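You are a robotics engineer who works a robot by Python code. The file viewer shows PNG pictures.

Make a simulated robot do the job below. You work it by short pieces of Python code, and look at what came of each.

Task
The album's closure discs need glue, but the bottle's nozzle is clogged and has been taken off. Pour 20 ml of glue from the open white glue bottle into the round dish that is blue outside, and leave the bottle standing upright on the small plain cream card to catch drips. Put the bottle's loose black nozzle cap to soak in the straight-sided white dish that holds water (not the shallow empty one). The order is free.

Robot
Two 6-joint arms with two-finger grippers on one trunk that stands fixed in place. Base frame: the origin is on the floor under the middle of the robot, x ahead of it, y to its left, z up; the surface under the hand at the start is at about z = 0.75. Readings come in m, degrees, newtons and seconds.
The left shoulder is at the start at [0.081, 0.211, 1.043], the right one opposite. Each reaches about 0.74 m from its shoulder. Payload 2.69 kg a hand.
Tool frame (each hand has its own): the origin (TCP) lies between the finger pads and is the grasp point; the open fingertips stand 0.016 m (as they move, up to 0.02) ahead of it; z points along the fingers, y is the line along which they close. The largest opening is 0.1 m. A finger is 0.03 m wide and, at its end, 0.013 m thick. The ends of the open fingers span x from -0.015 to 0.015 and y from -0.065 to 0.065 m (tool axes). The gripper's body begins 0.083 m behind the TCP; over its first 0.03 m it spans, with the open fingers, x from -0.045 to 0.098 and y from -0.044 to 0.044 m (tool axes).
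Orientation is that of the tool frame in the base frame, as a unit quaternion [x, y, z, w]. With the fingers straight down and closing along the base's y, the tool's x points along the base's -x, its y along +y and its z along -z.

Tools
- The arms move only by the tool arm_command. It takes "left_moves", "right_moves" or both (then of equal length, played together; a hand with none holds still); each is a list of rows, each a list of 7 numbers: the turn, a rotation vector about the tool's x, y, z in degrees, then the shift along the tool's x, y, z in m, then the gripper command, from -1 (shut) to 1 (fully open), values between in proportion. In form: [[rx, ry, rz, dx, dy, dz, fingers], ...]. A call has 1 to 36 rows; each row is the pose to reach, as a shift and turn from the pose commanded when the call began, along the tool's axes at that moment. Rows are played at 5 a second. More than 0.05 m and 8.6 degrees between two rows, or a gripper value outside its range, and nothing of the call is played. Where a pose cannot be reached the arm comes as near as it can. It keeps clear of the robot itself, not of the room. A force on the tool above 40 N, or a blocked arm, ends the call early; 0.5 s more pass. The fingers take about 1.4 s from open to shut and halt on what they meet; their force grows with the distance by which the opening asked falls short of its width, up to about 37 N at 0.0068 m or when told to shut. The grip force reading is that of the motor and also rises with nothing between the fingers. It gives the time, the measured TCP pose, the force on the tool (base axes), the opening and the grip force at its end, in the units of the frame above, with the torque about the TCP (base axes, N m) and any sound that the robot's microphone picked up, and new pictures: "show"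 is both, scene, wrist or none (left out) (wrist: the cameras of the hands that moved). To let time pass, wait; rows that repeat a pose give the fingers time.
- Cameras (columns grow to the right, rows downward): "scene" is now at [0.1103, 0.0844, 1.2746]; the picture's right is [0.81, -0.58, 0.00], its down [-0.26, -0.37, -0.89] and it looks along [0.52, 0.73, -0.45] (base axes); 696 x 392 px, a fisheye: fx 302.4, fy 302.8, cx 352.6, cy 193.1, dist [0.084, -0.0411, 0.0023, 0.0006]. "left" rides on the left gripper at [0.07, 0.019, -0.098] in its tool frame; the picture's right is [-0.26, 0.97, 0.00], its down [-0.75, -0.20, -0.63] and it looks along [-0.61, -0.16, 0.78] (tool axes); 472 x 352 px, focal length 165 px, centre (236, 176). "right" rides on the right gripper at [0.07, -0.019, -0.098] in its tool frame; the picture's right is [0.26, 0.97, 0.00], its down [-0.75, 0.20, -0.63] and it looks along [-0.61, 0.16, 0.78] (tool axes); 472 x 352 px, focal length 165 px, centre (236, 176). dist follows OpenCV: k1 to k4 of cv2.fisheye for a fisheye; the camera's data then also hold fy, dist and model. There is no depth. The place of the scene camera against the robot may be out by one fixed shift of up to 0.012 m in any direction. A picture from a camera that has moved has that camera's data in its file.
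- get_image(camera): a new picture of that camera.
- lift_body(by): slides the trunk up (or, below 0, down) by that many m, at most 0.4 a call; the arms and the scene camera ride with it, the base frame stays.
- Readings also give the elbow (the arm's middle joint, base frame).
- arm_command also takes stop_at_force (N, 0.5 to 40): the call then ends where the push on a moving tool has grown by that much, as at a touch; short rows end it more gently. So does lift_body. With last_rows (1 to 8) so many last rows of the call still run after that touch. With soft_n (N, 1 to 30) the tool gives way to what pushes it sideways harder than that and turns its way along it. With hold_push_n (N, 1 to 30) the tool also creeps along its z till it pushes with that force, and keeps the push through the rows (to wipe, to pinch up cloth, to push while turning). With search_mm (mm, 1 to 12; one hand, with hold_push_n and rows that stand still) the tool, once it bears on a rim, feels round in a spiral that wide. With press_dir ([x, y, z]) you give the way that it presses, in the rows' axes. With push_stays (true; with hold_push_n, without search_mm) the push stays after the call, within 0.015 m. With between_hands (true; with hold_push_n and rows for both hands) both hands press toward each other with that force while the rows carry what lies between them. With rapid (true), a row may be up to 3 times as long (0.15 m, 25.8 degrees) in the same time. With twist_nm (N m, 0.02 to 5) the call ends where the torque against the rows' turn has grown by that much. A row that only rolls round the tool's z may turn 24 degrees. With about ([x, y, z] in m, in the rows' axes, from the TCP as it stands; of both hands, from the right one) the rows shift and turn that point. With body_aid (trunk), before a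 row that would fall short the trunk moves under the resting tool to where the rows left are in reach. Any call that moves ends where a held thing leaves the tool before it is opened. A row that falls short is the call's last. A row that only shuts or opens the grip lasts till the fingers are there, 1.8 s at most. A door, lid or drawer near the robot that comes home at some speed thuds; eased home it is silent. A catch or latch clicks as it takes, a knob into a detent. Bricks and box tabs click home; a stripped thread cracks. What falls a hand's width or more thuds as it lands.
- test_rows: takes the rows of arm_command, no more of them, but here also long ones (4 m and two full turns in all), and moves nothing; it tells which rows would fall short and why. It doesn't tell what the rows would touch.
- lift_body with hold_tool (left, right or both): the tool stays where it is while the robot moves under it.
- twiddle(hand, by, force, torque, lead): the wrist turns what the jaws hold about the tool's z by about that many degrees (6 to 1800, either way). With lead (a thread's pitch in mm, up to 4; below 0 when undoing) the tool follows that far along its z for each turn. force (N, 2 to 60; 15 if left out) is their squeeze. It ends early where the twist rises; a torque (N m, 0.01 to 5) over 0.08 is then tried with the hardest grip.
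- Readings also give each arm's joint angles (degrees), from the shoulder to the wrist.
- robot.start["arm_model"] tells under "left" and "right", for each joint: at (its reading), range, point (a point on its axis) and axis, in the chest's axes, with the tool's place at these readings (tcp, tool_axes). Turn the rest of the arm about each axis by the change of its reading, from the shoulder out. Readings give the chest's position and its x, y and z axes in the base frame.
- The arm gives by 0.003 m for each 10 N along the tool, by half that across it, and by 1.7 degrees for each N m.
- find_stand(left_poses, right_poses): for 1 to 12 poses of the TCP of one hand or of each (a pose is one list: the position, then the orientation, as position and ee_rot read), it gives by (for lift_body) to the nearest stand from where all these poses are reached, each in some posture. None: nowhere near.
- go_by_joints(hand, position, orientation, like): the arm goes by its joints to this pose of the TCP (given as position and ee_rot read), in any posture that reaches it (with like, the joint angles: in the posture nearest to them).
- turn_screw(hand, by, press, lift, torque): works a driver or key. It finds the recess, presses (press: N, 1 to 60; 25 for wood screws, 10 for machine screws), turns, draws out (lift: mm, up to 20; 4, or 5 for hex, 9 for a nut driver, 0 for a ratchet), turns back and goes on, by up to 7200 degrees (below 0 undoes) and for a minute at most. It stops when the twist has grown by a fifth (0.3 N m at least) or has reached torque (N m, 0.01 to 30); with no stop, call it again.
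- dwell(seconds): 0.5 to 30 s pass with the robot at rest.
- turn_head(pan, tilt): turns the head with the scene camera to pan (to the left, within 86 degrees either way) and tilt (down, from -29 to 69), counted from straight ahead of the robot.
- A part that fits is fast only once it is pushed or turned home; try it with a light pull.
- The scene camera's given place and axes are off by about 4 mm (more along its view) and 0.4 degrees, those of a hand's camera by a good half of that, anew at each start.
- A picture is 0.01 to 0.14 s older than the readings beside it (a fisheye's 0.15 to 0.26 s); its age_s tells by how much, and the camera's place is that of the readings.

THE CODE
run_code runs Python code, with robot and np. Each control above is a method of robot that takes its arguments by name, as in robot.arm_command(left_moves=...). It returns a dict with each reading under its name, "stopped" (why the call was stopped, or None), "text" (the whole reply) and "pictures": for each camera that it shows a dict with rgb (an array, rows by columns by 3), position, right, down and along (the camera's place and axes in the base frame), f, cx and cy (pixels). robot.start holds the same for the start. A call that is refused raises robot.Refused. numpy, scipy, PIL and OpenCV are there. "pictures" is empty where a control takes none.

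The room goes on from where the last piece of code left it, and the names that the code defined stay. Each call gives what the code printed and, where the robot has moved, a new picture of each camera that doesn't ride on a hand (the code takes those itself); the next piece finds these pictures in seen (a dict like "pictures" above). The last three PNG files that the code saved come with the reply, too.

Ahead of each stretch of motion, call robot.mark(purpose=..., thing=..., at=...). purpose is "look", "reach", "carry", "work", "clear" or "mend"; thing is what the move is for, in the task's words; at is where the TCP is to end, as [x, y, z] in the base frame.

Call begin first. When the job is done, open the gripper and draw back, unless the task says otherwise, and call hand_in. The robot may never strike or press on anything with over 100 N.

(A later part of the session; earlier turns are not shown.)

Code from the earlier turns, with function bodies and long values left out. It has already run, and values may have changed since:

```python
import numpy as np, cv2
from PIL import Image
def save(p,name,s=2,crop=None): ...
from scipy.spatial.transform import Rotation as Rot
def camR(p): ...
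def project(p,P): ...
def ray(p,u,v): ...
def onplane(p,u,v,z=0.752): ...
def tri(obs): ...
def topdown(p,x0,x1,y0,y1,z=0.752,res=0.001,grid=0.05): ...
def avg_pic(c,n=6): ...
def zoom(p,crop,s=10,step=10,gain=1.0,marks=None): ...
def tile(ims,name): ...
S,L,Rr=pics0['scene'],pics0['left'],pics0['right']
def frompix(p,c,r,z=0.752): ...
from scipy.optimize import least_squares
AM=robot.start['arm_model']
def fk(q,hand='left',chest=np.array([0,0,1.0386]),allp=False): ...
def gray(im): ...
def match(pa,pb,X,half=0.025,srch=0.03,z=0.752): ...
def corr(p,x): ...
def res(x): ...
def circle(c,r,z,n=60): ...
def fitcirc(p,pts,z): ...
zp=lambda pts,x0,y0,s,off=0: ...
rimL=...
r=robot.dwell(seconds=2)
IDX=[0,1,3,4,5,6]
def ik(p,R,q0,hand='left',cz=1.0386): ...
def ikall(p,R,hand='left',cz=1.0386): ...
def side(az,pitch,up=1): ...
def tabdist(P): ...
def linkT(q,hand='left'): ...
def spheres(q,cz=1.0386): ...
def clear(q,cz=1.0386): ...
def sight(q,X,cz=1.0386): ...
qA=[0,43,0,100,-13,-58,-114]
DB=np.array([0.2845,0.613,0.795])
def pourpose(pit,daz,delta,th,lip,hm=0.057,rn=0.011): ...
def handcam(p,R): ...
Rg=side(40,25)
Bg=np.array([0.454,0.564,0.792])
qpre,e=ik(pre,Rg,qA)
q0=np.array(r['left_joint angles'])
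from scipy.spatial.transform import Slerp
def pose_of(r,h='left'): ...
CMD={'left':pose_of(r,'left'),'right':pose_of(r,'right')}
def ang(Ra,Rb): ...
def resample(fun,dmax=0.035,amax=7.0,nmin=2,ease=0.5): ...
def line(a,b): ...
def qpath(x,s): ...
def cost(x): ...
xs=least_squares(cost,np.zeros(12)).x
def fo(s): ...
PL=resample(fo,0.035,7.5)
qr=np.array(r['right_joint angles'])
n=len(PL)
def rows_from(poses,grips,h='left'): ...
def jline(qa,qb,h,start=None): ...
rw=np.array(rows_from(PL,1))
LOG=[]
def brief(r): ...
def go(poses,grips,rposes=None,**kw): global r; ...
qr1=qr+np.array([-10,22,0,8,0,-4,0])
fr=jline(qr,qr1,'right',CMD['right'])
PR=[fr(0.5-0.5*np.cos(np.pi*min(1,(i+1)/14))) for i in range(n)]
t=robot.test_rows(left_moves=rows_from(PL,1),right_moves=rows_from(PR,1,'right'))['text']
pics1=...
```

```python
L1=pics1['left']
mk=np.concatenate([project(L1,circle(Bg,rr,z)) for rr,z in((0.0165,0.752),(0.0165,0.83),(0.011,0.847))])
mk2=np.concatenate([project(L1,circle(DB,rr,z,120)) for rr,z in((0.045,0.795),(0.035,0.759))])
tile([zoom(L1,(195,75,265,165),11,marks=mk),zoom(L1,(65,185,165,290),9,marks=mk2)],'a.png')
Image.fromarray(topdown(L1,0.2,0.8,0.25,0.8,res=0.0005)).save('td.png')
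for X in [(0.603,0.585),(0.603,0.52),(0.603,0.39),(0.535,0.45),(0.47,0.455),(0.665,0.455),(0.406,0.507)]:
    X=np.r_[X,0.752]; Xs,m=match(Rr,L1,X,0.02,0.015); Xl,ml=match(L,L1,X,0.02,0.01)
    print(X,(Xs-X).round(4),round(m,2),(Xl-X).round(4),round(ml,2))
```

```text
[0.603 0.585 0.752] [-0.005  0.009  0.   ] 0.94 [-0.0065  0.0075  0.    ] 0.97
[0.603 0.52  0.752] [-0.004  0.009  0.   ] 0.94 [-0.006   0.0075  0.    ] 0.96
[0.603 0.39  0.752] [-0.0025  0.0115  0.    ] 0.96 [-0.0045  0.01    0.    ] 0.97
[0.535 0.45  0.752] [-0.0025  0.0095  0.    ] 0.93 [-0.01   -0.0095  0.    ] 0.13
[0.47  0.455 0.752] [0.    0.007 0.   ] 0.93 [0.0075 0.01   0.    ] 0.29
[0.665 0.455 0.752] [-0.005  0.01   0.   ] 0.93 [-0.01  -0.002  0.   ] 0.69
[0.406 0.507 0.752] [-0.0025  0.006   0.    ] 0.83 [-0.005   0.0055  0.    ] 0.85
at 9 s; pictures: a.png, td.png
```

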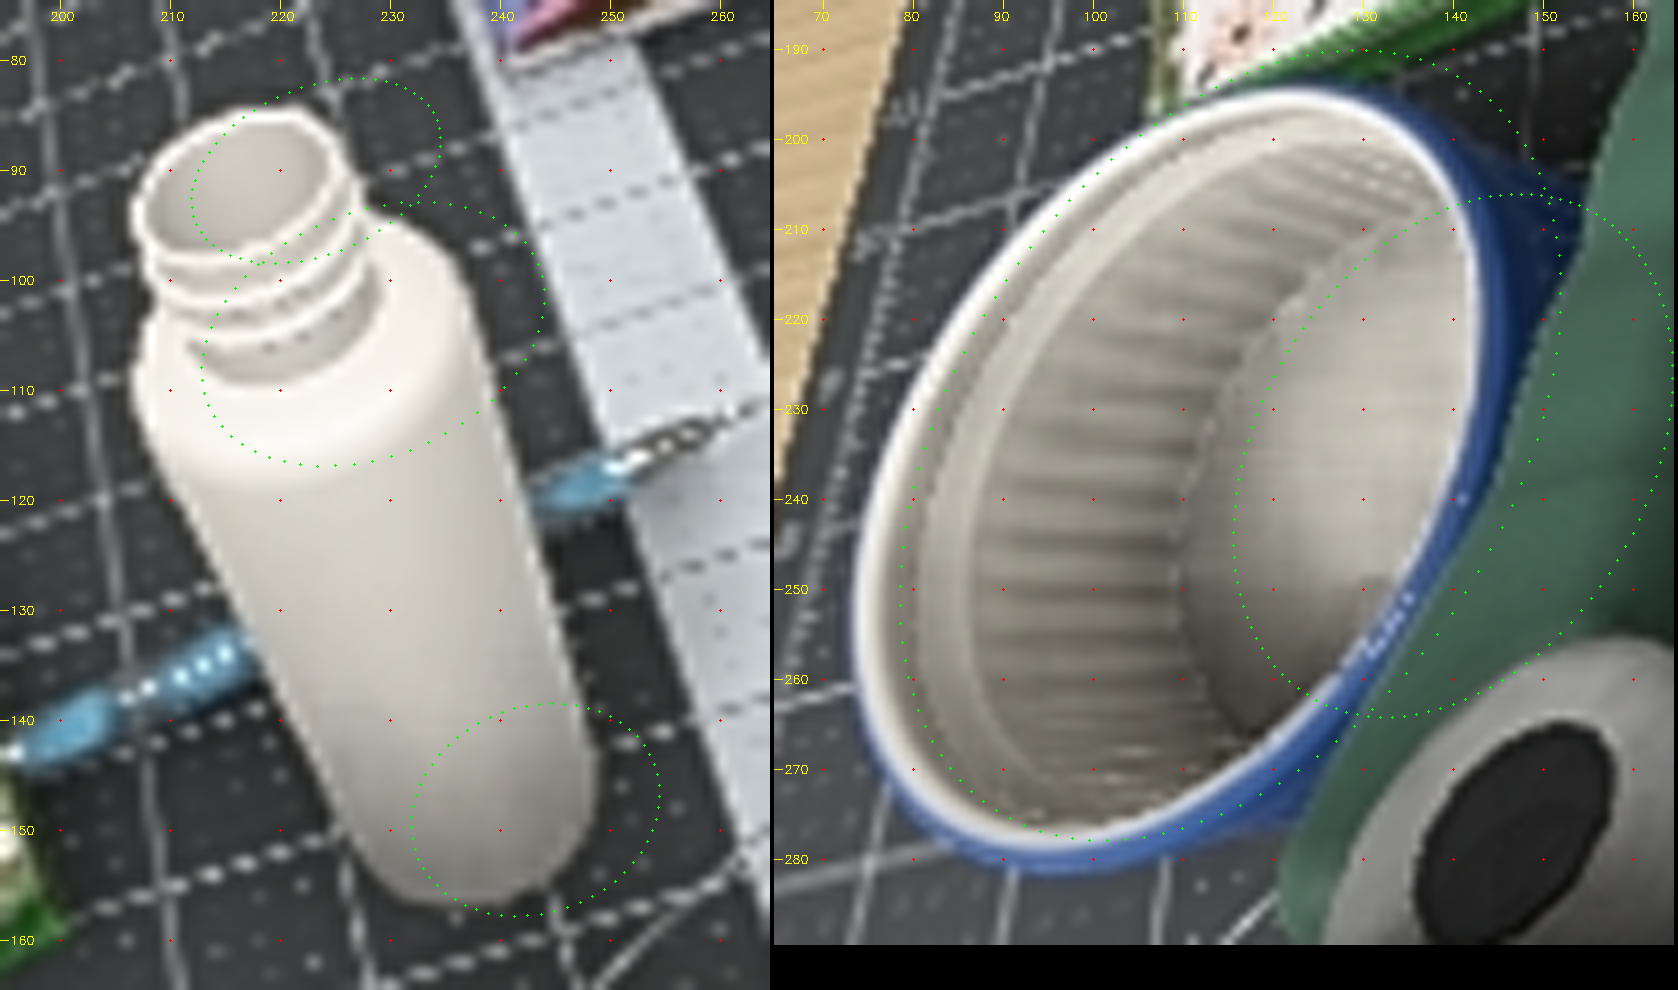

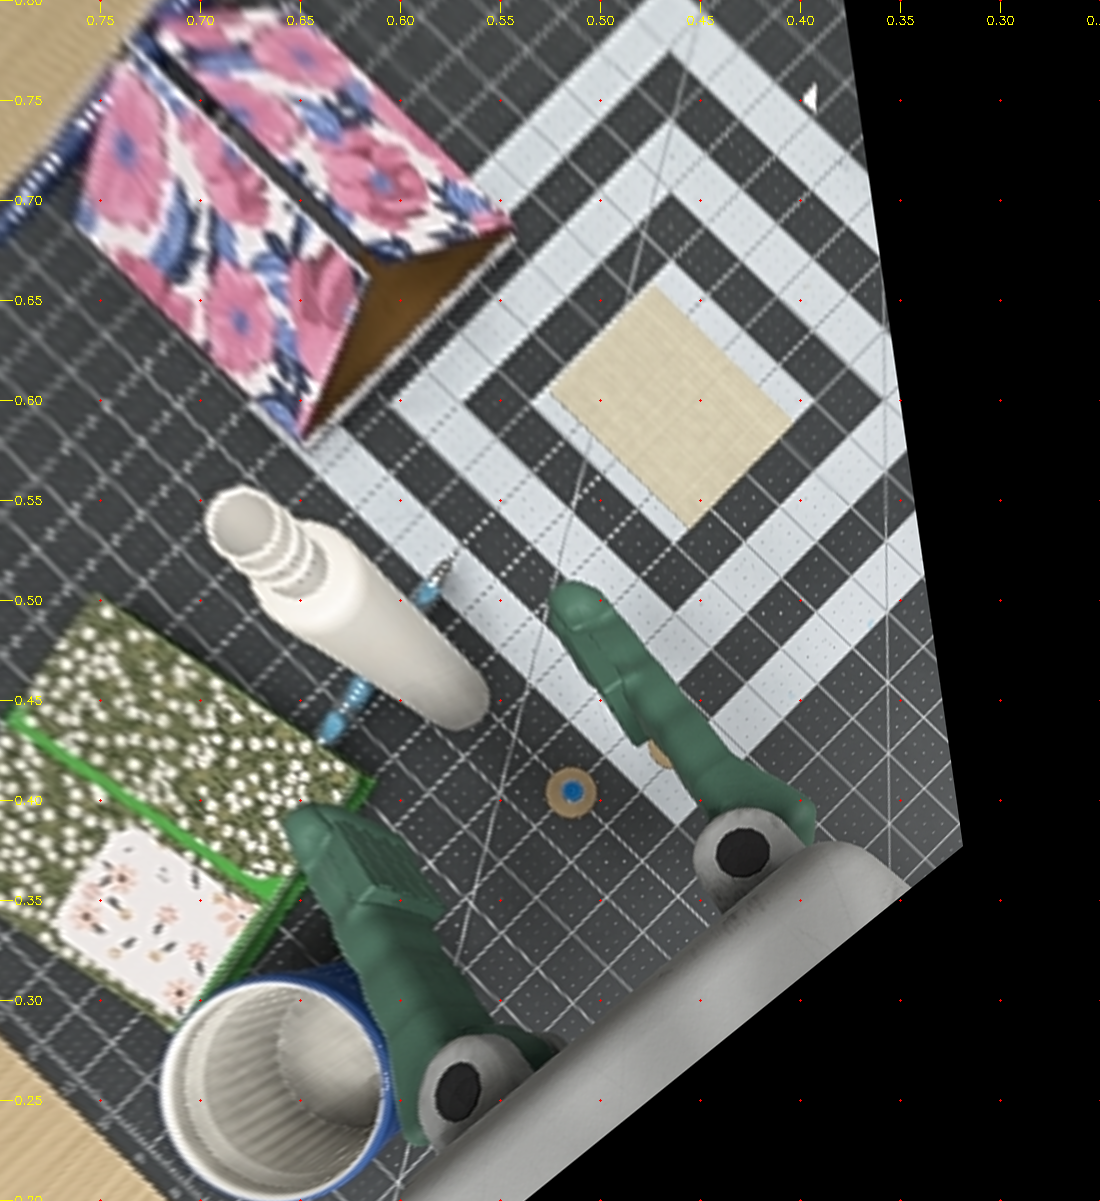

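```python
def match2(pa,pb,X,half=0.02,srch=0.008,off=(0,0),z=0.752):
    rs=0.0005
    a=gray(topdown(pa,X[0]-half+1e-7,X[0]+half,X[1]-half+1e-7,X[1]+half,z,rs,None)); h=half+srch; Y=np.array(X[:2])+off
    b=gray(topdown(pb,Y[0]-h+1e-7,Y[0]+h,Y[1]-h+1e-7,Y[1]+h,z,rs,None))
    a=cv2.GaussianBlur(a,(0,0),2.5); b=cv2.GaussianBlur(b,(0,0),2.5)
    if a.std()<1 or b.std()<1: return None,0
    rr=cv2.matchTemplate(b,a,cv2.TM_CCOEFF_NORMED); _,mx,_,(c,w)=cv2.minMaxLoc(rr)
    if min(c,w)<3 or c>=rr.shape[1]-3 or w>=rr.shape[0]-3: return None,0
    H=np.array([[rr[w+1,c]+rr[w-1,c]-2*mx,(rr[w+1,c+1]+rr[w-1,c-1]-rr[w+1,c-1]-rr[w-1,c+1])/4],[0,rr[w,c+1]+rr[w,c-1]-2*mx]]); H[1,0]=H[0,1]
    ev=np.linalg.eigvalsh(-H)
    if ev[0]<0.15*ev[1]: return None,0
    d=-np.linalg.solve(H,[(rr[w+1,c]-rr[w-1,c])/2,(rr[w,c+1]-rr[w,c-1])/2])
    return np.array([Y[0]+srch-(w+d[0])*rs,Y[1]+srch-(c+d[1])*rs,z]),mx
def inimg(p,X,m=8):
    u,v=project(p,X)[0]; h,w=p['rgb'].shape[:2]; return m<u<w-m and m<v<h-m
def matches(pa,pb,off=(0,0),thr=0.85,step=0.03,srch=0.008):
    out=[]
    for x in np.arange(0.15,0.9,step):
        for y in np.arange(0.05,0.75,step):
            X=np.array([x,y,0.752])
            if x+y<0.64 or not inimg(pa,X) or not inimg(pb,X): continue
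            Y,m=match2(pa,pb,X,off=np.array(off),srch=srch)
            if m>thr: out.append((project(pa,X)[0],project(pb,Y)[0]))
    return out
PAIRS=[(L1,'l',L,'l',matches(L1,L,(0.005,-0.007))),(L1,'l',Rr,'r',matches(L1,Rr,(0.003,-0.008))),(L,'l',Rr,'r',matches(L,Rr,(-0.002,-0.001)))]
print([len(p[4]) for p in PAIRS])
tile([zoom(L1,(125,250,175,305),12),zoom(L1,(290,235,340,285),12)],'a.png')
def blob(p,box,thr):
    x0,y0,x1,y1=box; g=gray(p['rgb'])[y0:y1,x0:x1]; n,lab,st,cen=cv2.connectedComponentsWithStats((g<thr).astype(np.uint8))
    k=lab[(y1-y0)//2,(x1-x0)//2]; return cen[k]+[x0,y0],st[k]
pv=[blob(L1,(133,262,162,294),55),blob(L1,(296,241,334,277),55)]; print(pv)
p1,R1=pose_of(r)
TC=dict(position=np.array([0.07,0.019,-0.098]),f=164.7,cx=236.,cy=176.)
print('mount',R1.T@(L1['position']-p1),R1.T@camR(L1))
TC['position']=R1.T@(L1['position']-p1); TC['right'],TC['down'],TC['along']=(R1.T@camR(L1)).T
def onplaneN(p,uv,z):
    d=np.c_[(uv[:,0]-p['cx'])/p['f'],(uv[:,1]-p['cy'])/p['f'],np.ones(len(uv))]@camR(p).T
    return p['position']+d*((z-p['position'][2])/d[:,2])[:,None]
def bares(x):
    m={'l':x[:6],'r':x[6:12]}; out=[]
    for pa,ka,pb,kb,M in PAIRS:
        ua=np.array([a for a,b in M]); ub=np.array([b for a,b in M])
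        out.append(((onplaneN(corr(pa,m[ka]),ua,x[12])-onplaneN(corr(pb,m[kb]),ub,x[12]))[:,:2]/0.001).ravel())
    c=corr(TC,m['l'])
    out.append((project(c,[[x[13],-x[14],x[15]],[x[13],x[14],x[15]]])-[pv[0][0],pv[1][0]]).ravel()/0.7)
    out+= [x[:3]/0.003,x[3:6]/0.006,x[6:9]/0.003,x[9:12]/0.006]
    return np.concatenate(out)
ba=least_squares(bares,np.r_[np.zeros(12),0.752,0.02,0.02,-0.075],loss='soft_l1',x_scale=0.003); print(ba.x.round(4),np.median(np.abs(ba.fun)))
LM=ba.x[:6]; ZT=ba.x[12]
```

```text
[63, 21, 102]
[(array([146.64175258, 277.95876289]), array([  3,   4,  22,  26, 388], dtype=int32)), (array([314.09705882, 260.26029412]), array([  4,   5,  30,  31, 680], dtype=int32))]
mount [ 0.06976236  0.01994463 -0.09856544] [[-0.26018596 -0.75104454 -0.60684819]
 [ 0.96557108 -0.20265808 -0.16316377]
 [-0.00046065 -0.62838413  0.77794936]]
[-0.0051 -0.0024 -0.0048 -0.0081  0.0104 -0.0256  0.0051  0.0024  0.0048  0.0039  0.0083 -0.0294  0.7477  0.0098  0.0282 -0.0813] 0.8238968560225768
at 9 s; pictures: a.png
```

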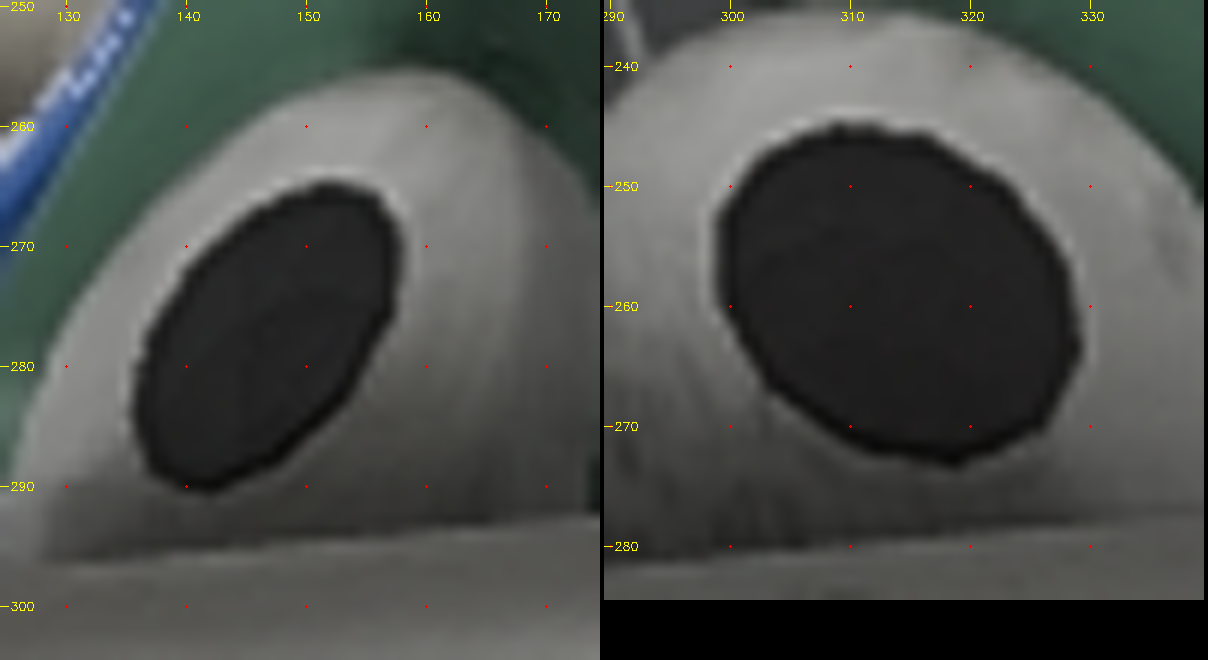

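```python
def corrc(p,x):
    q=dict(p); C=camR(p); M=C@Rot.from_rotvec(x[3:6]).as_matrix()
    q['position']=p['position']+C@x[:3]; q['right'],q['down'],q['along']=M.T; q['cx']=p['cx']-0.5; q['cy']=p['cy']-0.5; return q
def bares(x):
    m={'l':x[:6],'r':x[6:12]}; out=[]
    for pa,ka,pb,kb,M in PAIRS:
        ua=np.array([a for a,b in M]); ub=np.array([b for a,b in M])
        out.append(((onplaneN(corrc(pa,m[ka]),ua,x[12])-onplaneN(corrc(pb,m[kb]),ub,x[12]))[:,:2]/0.0015).ravel())
    c=corrc(TC,m['l'])
    out.append((project(c,[[x[13],-x[14],x[15]],[x[13],x[14],x[15]]])-[pv[0][0],pv[1][0]]).ravel()/0.7)
    out+= [x[:3]/0.003,x[3:6]/0.005,x[6:9]/0.003,x[9:12]/0.005]
    return np.concatenate(out)
ba=least_squares(bares,np.r_[np.zeros(12),0.752,0.02,0.02,-0.075],loss='soft_l1',x_scale=0.003); print(ba.x.round(4),np.median(np.abs(ba.fun)),ba.fun[-16:].round(1))
LM=ba.x[:6]; RM=ba.x[6:12]; ZT=ba.x[12]
L1c,Lc,Rc=corrc(L1,LM),corrc(L,LM),corrc(Rr,RM)
print('base L1',fitcirc(L1c,zp([(355,860),(385,890),(430,906),(500,906),(560,878),(593,820),(597,770)],195,75,11),ZT+0.001))
print('base L',fitcirc(Lc,zp([(186,320),(183,280),(215,235),(260,213),(310,208),(345,217)],345,135,14),ZT+0.001))
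print('base R',fitcirc(Rc,zp([(930,345),(913,305),(950,245),(1010,200),(1070,175),(1120,175)],420,110,12,784),ZT+0.001))
mo=zp([(131,215),(150,165),(200,125),(260,106),(305,108),(335,140),(335,190),(290,235),(230,260),(170,265),(140,245)],195,75,11)
mi=zp([(146,220),(163,175),(205,140),(260,121),(300,123),(323,150),(318,185),(275,225),(220,248),(170,250)],195,75,11)
for z in (0.84,0.843,0.846,0.849): print(z,'mouth',fitcirc(L1c,mo,z),fitcirc(L1c,mi,z))
rim1=zp([(853,620),(870,480),(930,340),(1040,200),(1170,112),(1290,80),(1400,92),(1475,170),(1505,300),(1490,450),(1420,610),(1300,760),(1170,850),(1040,876),(940,845),(872,750)],65,185,9,774)
for z in (0.79,0.793,0.796,0.799): print(z,'rim',fitcirc(L1c,rim1,z),fitcirc(Lc,rimL,z))
fl1=zp([(1420,218),(1340,260),(1265,325),(1210,420),(1183,520),(1178,600),(1200,680),(1240,735)],65,185,9,774)
fl0=zp([(1392,160),(1395,240),(1365,330),(1290,415),(1190,490)],375,50,10,844)
for z in (0.753,0.756,0.759,0.762): print(z,'floor',fitcirc(L1c,fl1,z),fitcirc(Lc,fl0,z))
print('card',[onplane(L1c,u/3-0.33,v/3-0.33,ZT+0.001).round(4) for u,v in [(945,250),(1096,197),(1228,327),(1040,387)]])
```

```text
[ 0.0011 -0.0037  0.0001 -0.0055  0.0058 -0.0107  0.0031  0.0069 -0.0007  0.0001 -0.     -0.0132  0.7512  0.0066  0.0338 -0.0698] 0.48584752789802377 [-0.  -0.1  0.   0.1  0.4 -1.2  0.  -1.1  1.2 -2.1  1.   2.3 -0.2  0.  -0.  -2.6]
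base L1 (array([0.4541, 0.5704, 0.0169]), np.float64(0.0007))
base L (array([0.4514, 0.5687, 0.0156]), np.float64(0.0007))
base R (array([0.4545, 0.5708, 0.0178]), np.float64(0.0003))
0.84 mouth (array([0.4594, 0.5778, 0.0102]), np.float64(0.0004)) (array([0.4593, 0.5777, 0.0083]), np.float64(0.0007))
0.843 mouth (array([0.4567, 0.5744, 0.0099]), np.float64(0.0004)) (array([0.4566, 0.5743, 0.0081]), np.float64(0.0007))
0.846 mouth (array([0.4539, 0.5711, 0.0096]), np.float64(0.0004)) (array([0.4539, 0.571 , 0.0079]), np.float64(0.0007))
0.849 mouth (array([0.4512, 0.5677, 0.0093]), np.float64(0.0004)) (array([0.4512, 0.5676, 0.0076]), np.float64(0.0006))
0.79 rim (array([0.2787, 0.6186, 0.0462]), np.float64(0.0011)) (array([0.2817, 0.6194, 0.0459]), np.float64(0.0021))
0.793 rim (array([0.2803, 0.6155, 0.0453]), np.float64(0.001)) (array([0.2804, 0.6166, 0.0455]), np.float64(0.002))
0.796 rim (array([0.2819, 0.6124, 0.0444]), np.float64(0.001)) (array([0.2791, 0.6138, 0.0451]), np.float64(0.002))
0.799 rim (array([0.2835, 0.6093, 0.0435]), np.float64(0.001)) (array([0.2778, 0.611 , 0.0448]), np.float64(0.002))
0.753 floor (array([0.2784, 0.6176, 0.0379]), np.float64(0.0008)) (array([0.2807, 0.6196, 0.0387]), np.float64(0.0008))
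0.756 floor (array([0.2797, 0.6151, 0.0373]), np.float64(0.0007)) (array([0.2795, 0.6171, 0.0384]), np.float64(0.0008))
0.759 floor (array([0.281 , 0.6127, 0.0368]), np.float64(0.0007)) (array([0.2783, 0.6145, 0.0381]), np.float64(0.0008))
0.762 floor (array([0.2824, 0.6102, 0.0362]), np.float64(0.0007)) (array([0.2772, 0.612 , 0.0378]), np.float64(0.0008))
card [array([0.6076, 0.525 , 0.7522]), array([0.6634, 0.4731, 0.7522]), array([0.5966, 0.4031, 0.7522]), array([0.5404, 0.4552, 0.7522])]
at 9 s; pictures: none, as the robot has not moved
```

```python
Bg=np.array([0.4535,0.571,0.790])
P=resample(line(CMD['left'],(Bg,Rg)),0.02,6); print(len(P))
robot.mark(purpose='reach',thing='open white glue bottle',at=[float(v) for v in Bg])
go(P,list(np.linspace(0.45,0.1,len(P))))
L2=avg_pic('left'); r2=r; L2c=corrc(L2,LM)
mk=np.concatenate([project(L2c,circle([0.454,0.5705],rr,z)) for rr,z in((0.017,0.752),(0.017,0.825),(0.0096,0.846))])
save(L2,'left.png',3); tile([zoom(L2,(170,70,310,220),7,marks=mk)],'a.png')
```

```text
6
t 10.2 stopped None pos [0.4551, 0.5697, 0.7914] rot [0.792, 0.288, 0.505, -0.184] F [0.3, 0.9, 0.5] None T [0.01, 0.0, 0.03] w 0.0546 ff 0.0 q [-5.1, 47.1, 0.0, 100.3, -8.6, -52.1, -114.6] cz 1.0388
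  >> left joints allow a turn about the tool's z of: [50.0, -280.0]
  err [ 0.0016 -0.0013  0.0014] 0.07
at 10 s; pictures: scene, left.png, a.png
```

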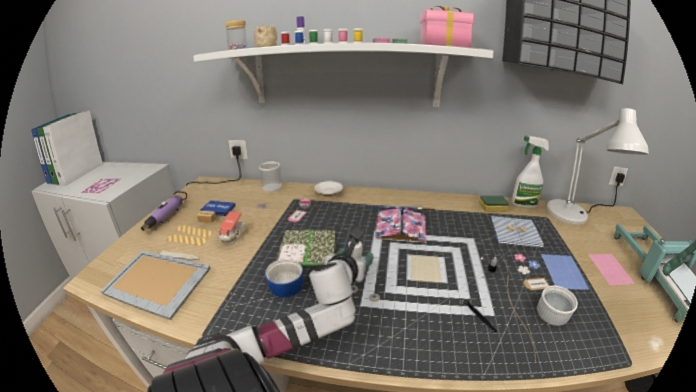

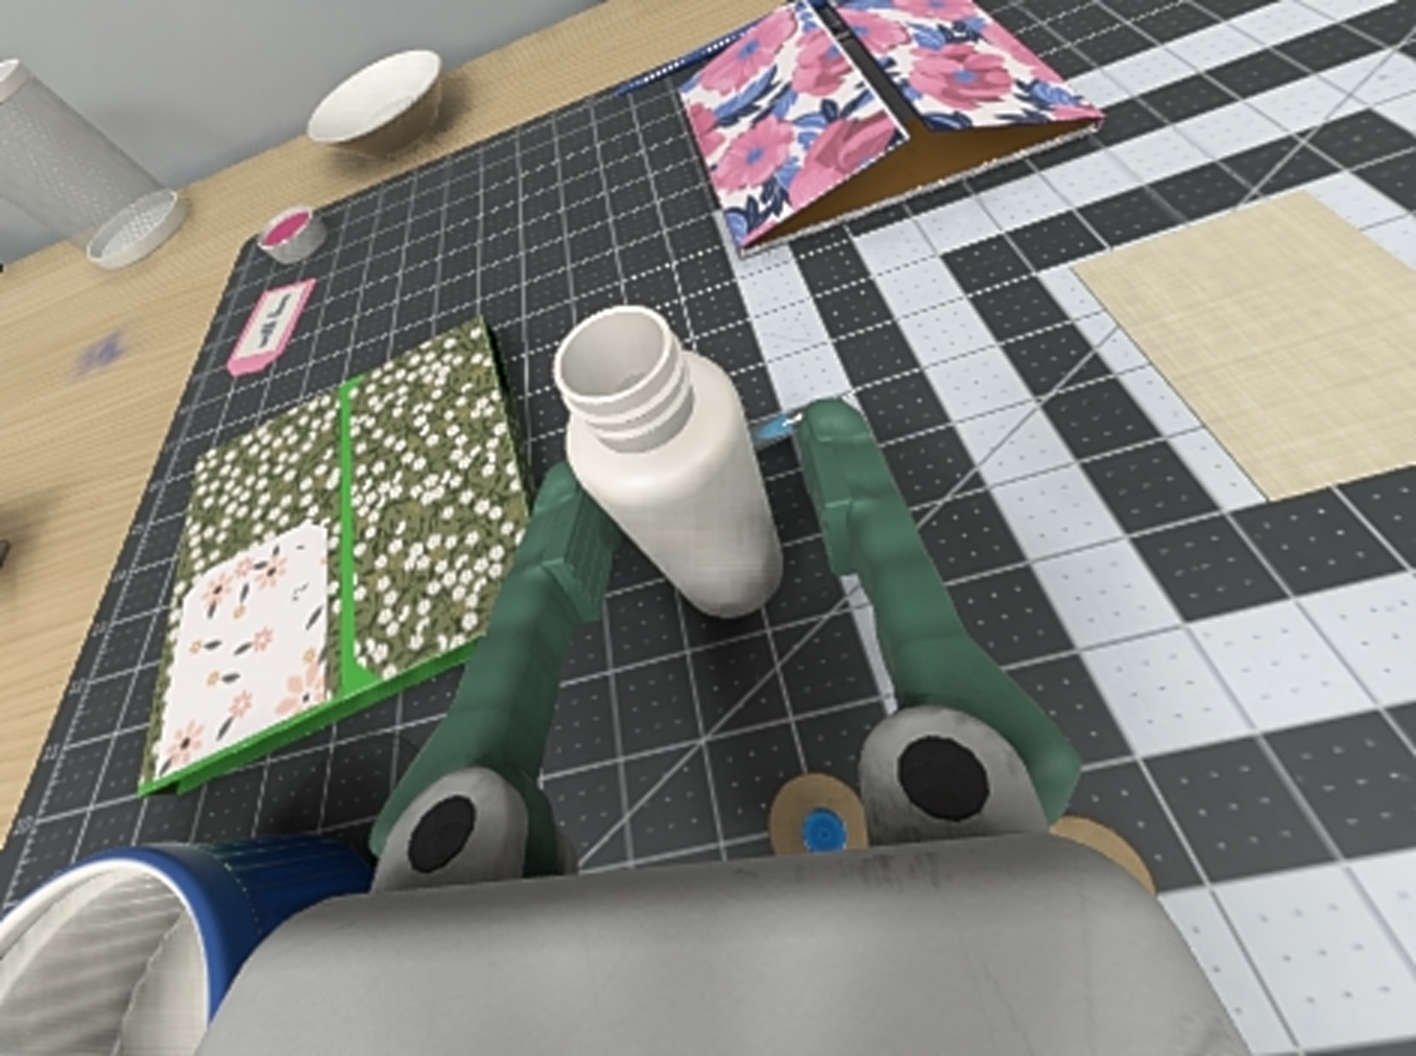

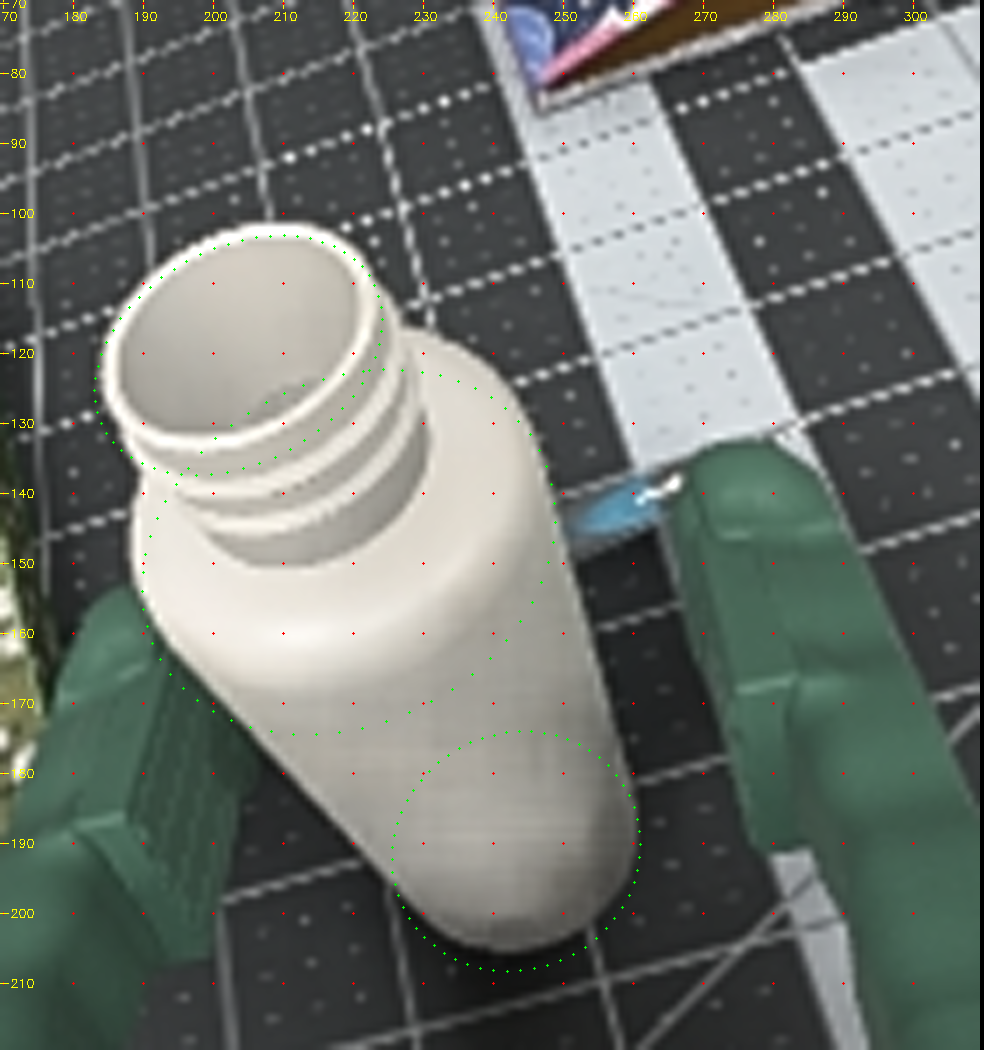

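```python
TCc=corrc(TC,LM)
for nm,c in (('cal',TCc),('raw',corrc(TC,np.zeros(6)))):
    pts=[]
    for u,v in [(188.3,186.3),(274.5,168.3)]:
        d=ray(c,u,v); pts.append(c['position']+d*(0.015-c['position'][0])/d[0])
    print(nm,'pad corners',np.round(pts,4),'mid',np.mean(pts,0).round(4))
    w=dict(c); w['position']=Bg+Rg@c['position']; w['right'],w['down'],w['along']=(Rg@camR(c)).T
    b=fitcirc(w,zp([(400,890),(430,922),(470,945),(520,952),(570,938),(612,905),(636,860),(638,820)],170,70,7),0.752)
    print(' base',b,(Rg.T@(np.r_[b[0][:2],0.79]-Bg)).round(4))
    mo2=zp([(102,370),(120,305),(175,255),(250,224),(315,223),(365,255),(383,310),(360,375),(295,425),(215,449),(150,443),(112,412)],170,70,7)
    for z in (0.843,0.845,0.847):
        b=fitcirc(w,mo2,z); print(' mouth',z,b,(Rg.T@(np.r_[b[0][:2],0.79]-Bg)).round(4))
```

```text
cal pad corners [[ 0.015  -0.0217 -0.0252]
 [ 0.015   0.0289 -0.0243]] mid [ 0.015   0.0036 -0.0248]
 base (array([0.4555, 0.5708, 0.0171]), np.float64(0.0003)) [0.0006 0.0014 0.0013]
 mouth 0.843 (array([0.4563, 0.5728, 0.01  ]), np.float64(0.0003)) [0.0014 0.0004 0.003 ]
 mouth 0.845 (array([0.4551, 0.5707, 0.0096]), np.float64(0.0003)) [0.0004 0.0013 0.0009]
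 mouth 0.847 (array([0.4539, 0.5687, 0.0092]), np.float64(0.0003)) [-0.0005  0.002  -0.0011]
raw pad corners [[ 0.015  -0.0227 -0.0292]
 [ 0.015   0.0263 -0.0292]] mid [ 0.015   0.0018 -0.0292]
 base (array([0.4518, 0.571 , 0.017 ]), np.float64(0.0004)) [-0.0006 -0.0011 -0.0012]
 mouth 0.843 (array([0.4526, 0.5717, 0.0099]), np.float64(0.0004)) [-0.0001 -0.0011 -0.0002]
 mouth 0.845 (array([0.4514, 0.5696, 0.0095]), np.float64(0.0004)) [-0.0011 -0.0003 -0.0023]
 mouth 0.847 (array([0.4501, 0.5675, 0.0091]), np.float64(0.0004)) [-0.0021  0.0005 -0.0044]
at 10 s; pictures: none, as the robot has not moved
```

```python
Bg2=Bg-0.0015*Rg[:,1]
go([(Bg2,Rg)]*4,[-0.05,-0.25,-0.42,-0.42])
L3=avg_pic('left'); r3=r
tile([zoom(L2,(170,70,310,220),6),zoom(L3,(170,70,310,220),6)],'a.png')
```

```text
t 11.7 stopped None pos [0.454, 0.5698, 0.791] rot [0.793, 0.287, 0.506, -0.183] F [-0.1, 0.5, 1.1] [0.04, -0.24, -0.04] T [0.02, 0.02, 0.0] w 0.0283 ff 0.5 q [-5.5, 47.4, 0.0, 100.4, -8.5, -51.9, -114.3] cz 1.0388
  >> left joints allow a turn about the tool's z of: [50.0, -280.0]
  err [ 0.0015 -0.0023  0.001 ] 0.23
at 12 s; pictures: scene, a.png
```

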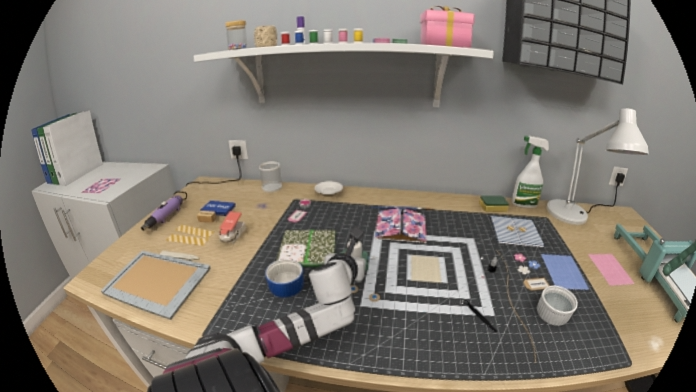

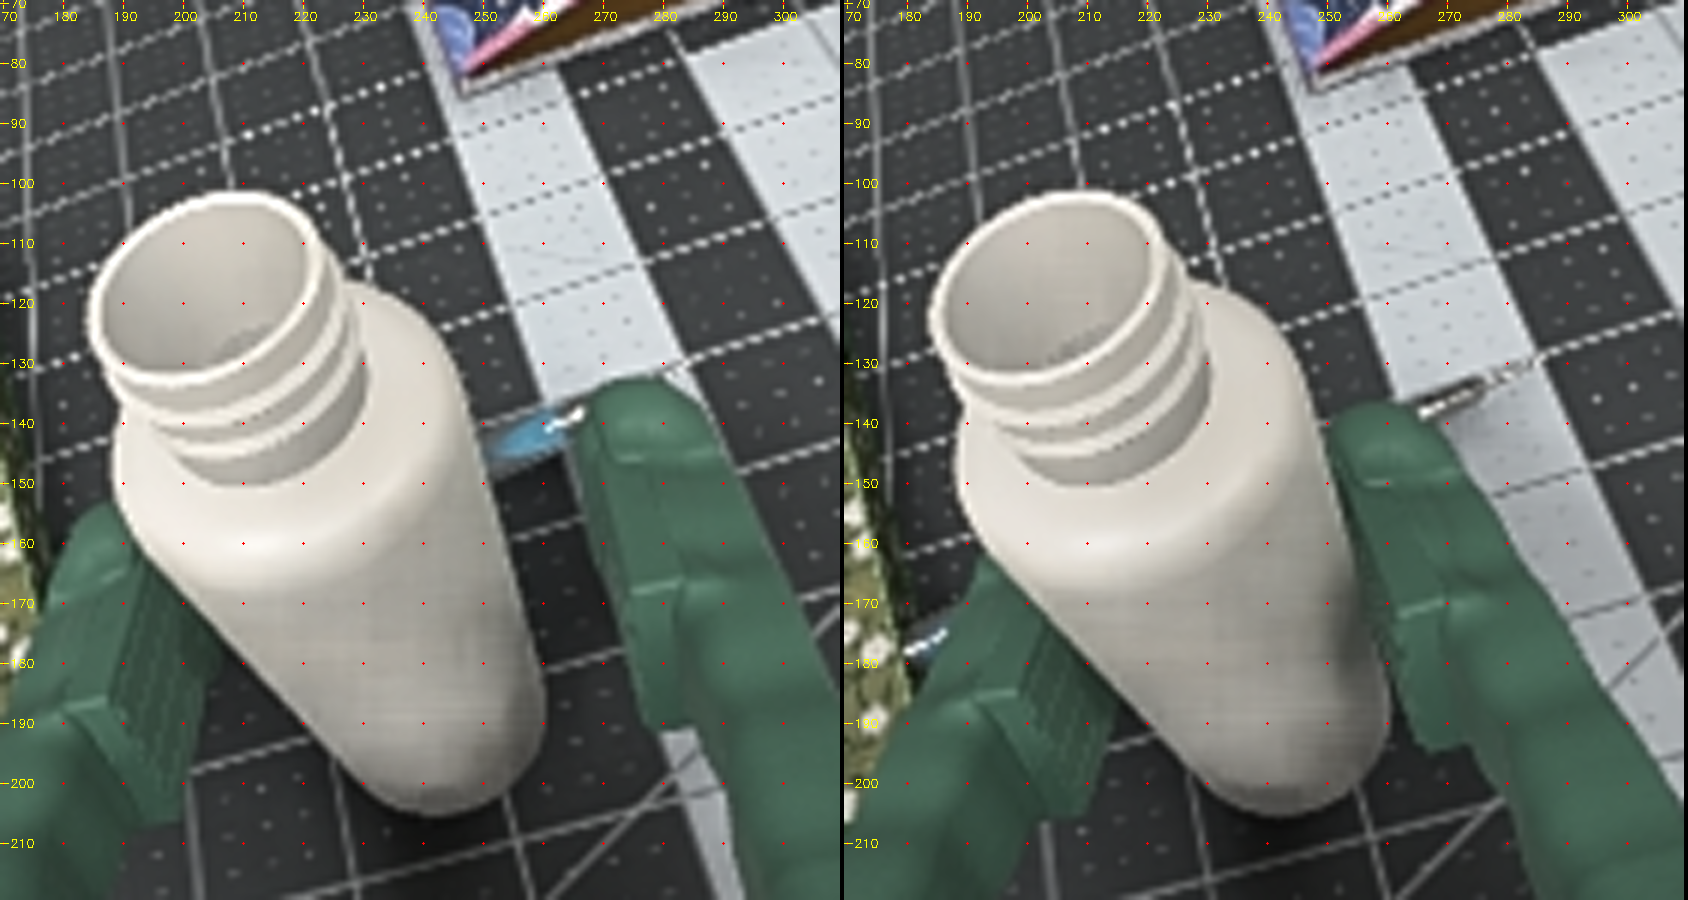

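```python
go([(Bg2,Rg)]*2,[-0.55,-0.55])
L4=avg_pic('left'); r4=r
tile([zoom(L3,(170,70,310,220),6),zoom(L4,(170,70,310,220),6)],'a.png')
```

```text
t 12.7 stopped None pos [0.4542, 0.57, 0.7908] rot [0.793, 0.287, 0.505, -0.183] F [0.4, 0.2, -0.3] [-0.08, 0.09, 0.17] T [0.0, 0.03, 0.01] w 0.0271 ff 18.9 q [-5.4, 47.4, 0.0, 100.2, -8.5, -51.8, -114.3] cz 1.0388
  >> left joints allow a turn about the tool's z of: [50.0, -280.0]
  err [ 0.0017 -0.0021  0.0008] 0.2
at 13 s; pictures: scene, a.png
```

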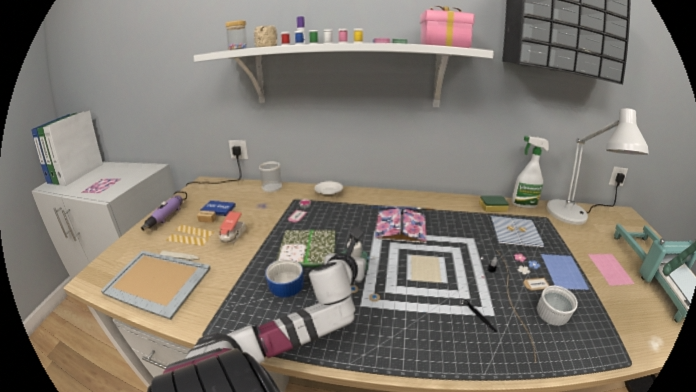

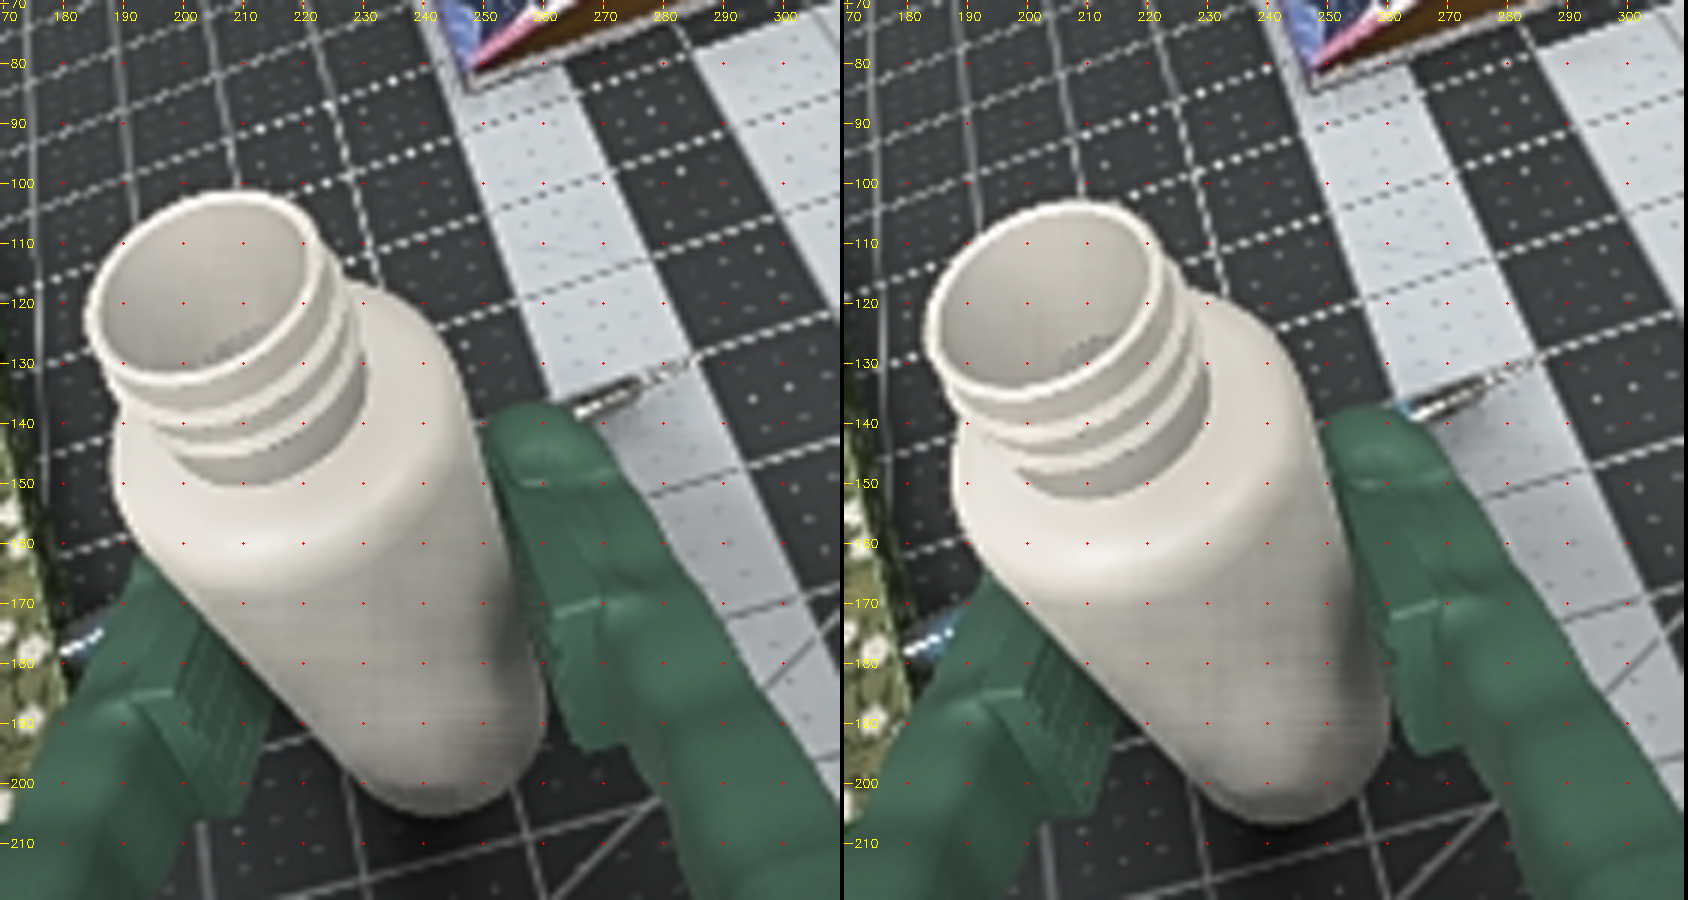

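```python
DB=np.array([0.280,0.616,0.793]); G=-0.55
HM=0.0555; RN=0.009
def box(x,y,z,n=5): return np.array(np.meshgrid(np.linspace(*x,n),np.linspace(*y,n),np.linspace(*z,n))).reshape(3,-1).T
fing=np.array([[x,s*y,z] for s in(-1,1) for x in(-0.015,0,0.015) for z,y in((0.018,0.028),(0,0.031),(-0.015,0.033),(-0.03,0.035),(-0.045,0.037),(-0.06,0.04),(-0.07,0.044),(-0.083,0.046))])
body=np.r_[box((-0.045,0.045),(-0.044,0.044),(-0.15,-0.083),7),box((0.045,0.098),(-0.005,0.044),(-0.13,-0.083))]
Rb=side(0,25).T
bot=np.concatenate([circle([0,0],rr,z,16) for rr,z in[(0.017,h) for h in np.linspace(-0.038,0.038,12)]+[(0.0105,0.045),(0.0105,0.0555)]])@Rb.T
def dishdist(P):
    dr=np.maximum(np.linalg.norm(P[:,:2]-DB[:2],axis=1)-0.046,0); dz=np.maximum(P[:,2]-DB[2],0); return float(np.hypot(dr,dz).min())
def clr(p,R): return [round(dishdist(X@R.T+p),3) for X in(fing,body,bot)],round(float(min((X@R.T+p)[:,2].min() for X in(fing,body,bot))),3)
for delta in (60,68,75):
    for daz in (165,180,190):
        d=np.array([np.cos(np.radians(daz)),np.sin(np.radians(daz)),0]); lip=DB-0.014*d+[0,0,0.028]
        q=np.array(qA); print(delta,daz)
        for th in (40,60,75,90,100):
            p,R=pourpose(25,daz,delta,th,lip+[0,0,max(0,75-th)*0.0008],HM,RN); q,e=ik(p,R,q)
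            print('   ',th,q.round(0),round(float(e),3),clear(q),sight(q,DB),clr(p,R))
```

```text
60 165
    40 [  -6.   58.    0.  113.    5. -100.  -45.] 0.0 (0.079, 13) 0.017 ([0.0, 0.066, 0.004], 0.772)
    60 [-18.  67.   0. 117.   9. -82. -18.] 0.0 (0.078, 13) -0.001 ([0.0, 0.055, 0.011], 0.777)
    75 [-28.  72.   0. 117.   4. -67.   4.] 0.0 (0.074, 13) -0.029 ([0.004, 0.041, 0.011], 0.782)
    90 [-40.  81.   0. 115. -10. -54.  36.] 0.0 (0.079, 13) -0.038 ([0.013, 0.037, 0.02], 0.794)
    100 [-47.  86.   0. 112. -23. -50.  60.] 0.0 (0.08, 10) -0.04 ([0.02, 0.034, 0.023], 0.803)
60 180
    40 [   5.   52.    0.  100.   -0. -109.  -45.] 0.0 (0.064, 6) 0.021 ([0.0, 0.066, 0.004], 0.772)
    60 [ -4.  57.   0. 108.   5. -96. -22.] 0.0 (0.078, 13) 0.01 ([0.0, 0.055, 0.011], 0.777)
    75 [-12.  61.   0. 112.   2. -85.  -4.] 0.0 (0.074, 13) 0.011 ([0.004, 0.041, 0.011], 0.782)
    90 [-21.  66.   0. 114.  -3. -75.  17.] 0.0 (0.078, 10) -0.014 ([0.013, 0.037, 0.02], 0.794)
    100 [-26.  67.   0. 114. -11. -69.  31.] 0.0 (0.07, 10) -0.027 ([0.02, 0.034, 0.023], 0.803)
60 190
    40 [  12.   50.    0.   90.   -3. -112.  -43.] 0.0 (0.064, 6) 0.019 ([0.0, 0.066, 0.004], 0.772)
    60 [   3.   54.    0.  100.    1. -102.  -22.] 0.0 (0.07, 6) 0.011 ([0.0, 0.055, 0.011], 0.777)
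    75 [ -4.  56.   0. 105.  -1. -93.  -5.] 0.0 (0.072, 6) 0.015 ([0.004, 0.041, 0.011], 0.782)
    90 [-12.  59.   0. 109.  -5. -85.  12.] 0.0 (0.078, 10) 0.013 ([0.013, 0.037, 0.02], 0.794)
    100 [-16.  60.   0. 110. -11. -80.  24.] 0.0 (0.069, 10) -0.002 ([0.02, 0.034, 0.023], 0.803)
68 165
    40 [-11.  57.   0. 114.  -2. -92. -47.] 0.0 (0.071, 13) 0.012 ([0.0, 0.058, 0.004], 0.772)
    60 [-20.  62.   0. 116.  -3. -78. -22.] 0.0 (0.068, 13) -0.009 ([0.0, 0.046, 0.011], 0.777)
    75 [-26.  64.   0. 115.  -9. -66.  -2.] 0.0 (0.06, 10) -0.019 ([0.002, 0.033, 0.011], 0.781)
    90 [-33.  68.   0. 113. -20. -57.  23.] 0.0 (0.053, 10) -0.023 ([0.012, 0.029, 0.02], 0.796)
    100 [-37.  70.   0. 111. -29. -53.  41.] 0.0 (0.048, 10) -0.027 ([0.018, 0.027, 0.023], 0.805)
68 180
    40 [   1.   50.    0.  103.   -7. -103.  -47.] 0.0 (0.053, 6) 0.032 ([0.0, 0.058, 0.004], 0.772)
    60 [ -7.  53.   0. 108.  -6. -91. -26.] 0.0 (0.06, 6) 0.024 ([0.0, 0.046, 0.011], 0.777)
    75 [-12.  55.   0. 109. -11. -82.  -9.] 0.0 (0.06, 10) 0.013 ([0.002, 0.033, 0.011], 0.781)
    90 [-18.  57.   0. 111. -17. -74.  10.] 0.0 (0.052, 10) -0.001 ([0.012, 0.029, 0.02], 0.796)
    100 [-22.  58.   0. 110. -23. -70.  24.] 0.0 (0.044, 10) -0.005 ([0.018, 0.027, 0.023], 0.805)
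68 190
    40 [   8.   48.    0.   94.  -10. -107.  -46.] 0.0 (0.051, 6) 0.034 ([0.0, 0.058, 0.004], 0.772)
    60 [  1.  50.   0. 100.  -9. -98. -25.] 0.0 (0.051, 6) 0.032 ([0.0, 0.046, 0.011], 0.777)
    75 [ -4.  51.   0. 103. -13. -89. -10.] 0.0 (0.048, 6) 0.027 ([0.002, 0.033, 0.011], 0.781)
    90 [-10.  52.   0. 105. -18. -83.   7.] 0.0 (0.052, 6) 0.017 ([0.012, 0.029, 0.02], 0.796)
    100 [-13.  53.   0. 106. -23. -79.  19.] 0.0 (0.044, 10) 0.009 ([0.018, 0.027, 0.023], 0.805)
75 165
    40 [-16.  56.   0. 115.  -8. -85. -47.] 0.0 (0.063, 13) 0.004 ([0.0, 0.051, 0.004], 0.772)
    60 [-22.  58.   0. 114. -13. -72. -23.] 0.0 (0.052, 10) -0.004 ([0.0, 0.038, 0.011], 0.777)
    75 [-26.  58.   0. 112. -21. -62.  -4.] 0.0 (0.037, 10) -0.008 ([0.0, 0.025, 0.011], 0.781)
    90 [-30.  60.   0. 110. -30. -56.  19.] 0.0 (0.03, 10) -0.016 ([0.009, 0.022, 0.02], 0.797)
    100 [-32.  61.   0. 108. -38. -53.  36.] 0.0 (0.025, 10) -0.022 ([0.016, 0.021, 0.023], 0.799)
75 180
    40 [ -3.  49.   0. 105. -12. -97. -49.] 0.0 (0.045, 6) 0.026 ([0.0, 0.051, 0.004], 0.772)
    60 [ -9.  50.   0. 107. -15. -86. -28.] 0.0 (0.045, 6) 0.019 ([0.0, 0.038, 0.011], 0.777)
    75 [-13.  50.   0. 106. -21. -77. -11.] 0.0 (0.037, 10) 0.013 ([0.0, 0.025, 0.011], 0.781)
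    90 [-17.  52.   0. 107. -28. -71.   8.] 0.0 (0.029, 10) 0.004 ([0.009, 0.022, 0.02], 0.797)
    100 [-19.  52.   0. 106. -33. -68.  21.] 0.0 (0.022, 10) -0.001 ([0.016, 0.021, 0.023], 0.799)
75 190
    40 [   4.   47.    0.   96.  -15. -102.  -48.] 0.0 (0.04, 6) 0.039 ([0.0, 0.051, 0.004], 0.772)
    60 [ -1.  48.   0.  99. -18. -93. -28.] 0.0 (0.036, 6) 0.032 ([0.0, 0.038, 0.011], 0.777)
    75 [ -5.  47.   0. 100. -23. -85. -12.] 0.0 (0.031, 6) 0.025 ([0.0, 0.025, 0.011], 0.781)
    90 [ -9.  48.   0. 101. -29. -80.   5.] 0.0 (0.029, 10) 0.018 ([0.009, 0.022, 0.02], 0.797)
    100 [-11.  48.   0. 101. -34. -77.  17.] 0.0 (0.022, 10) 0.012 ([0.016, 0.021, 0.023], 0.799)
at 13 s; pictures: none, as the robot has not moved
```

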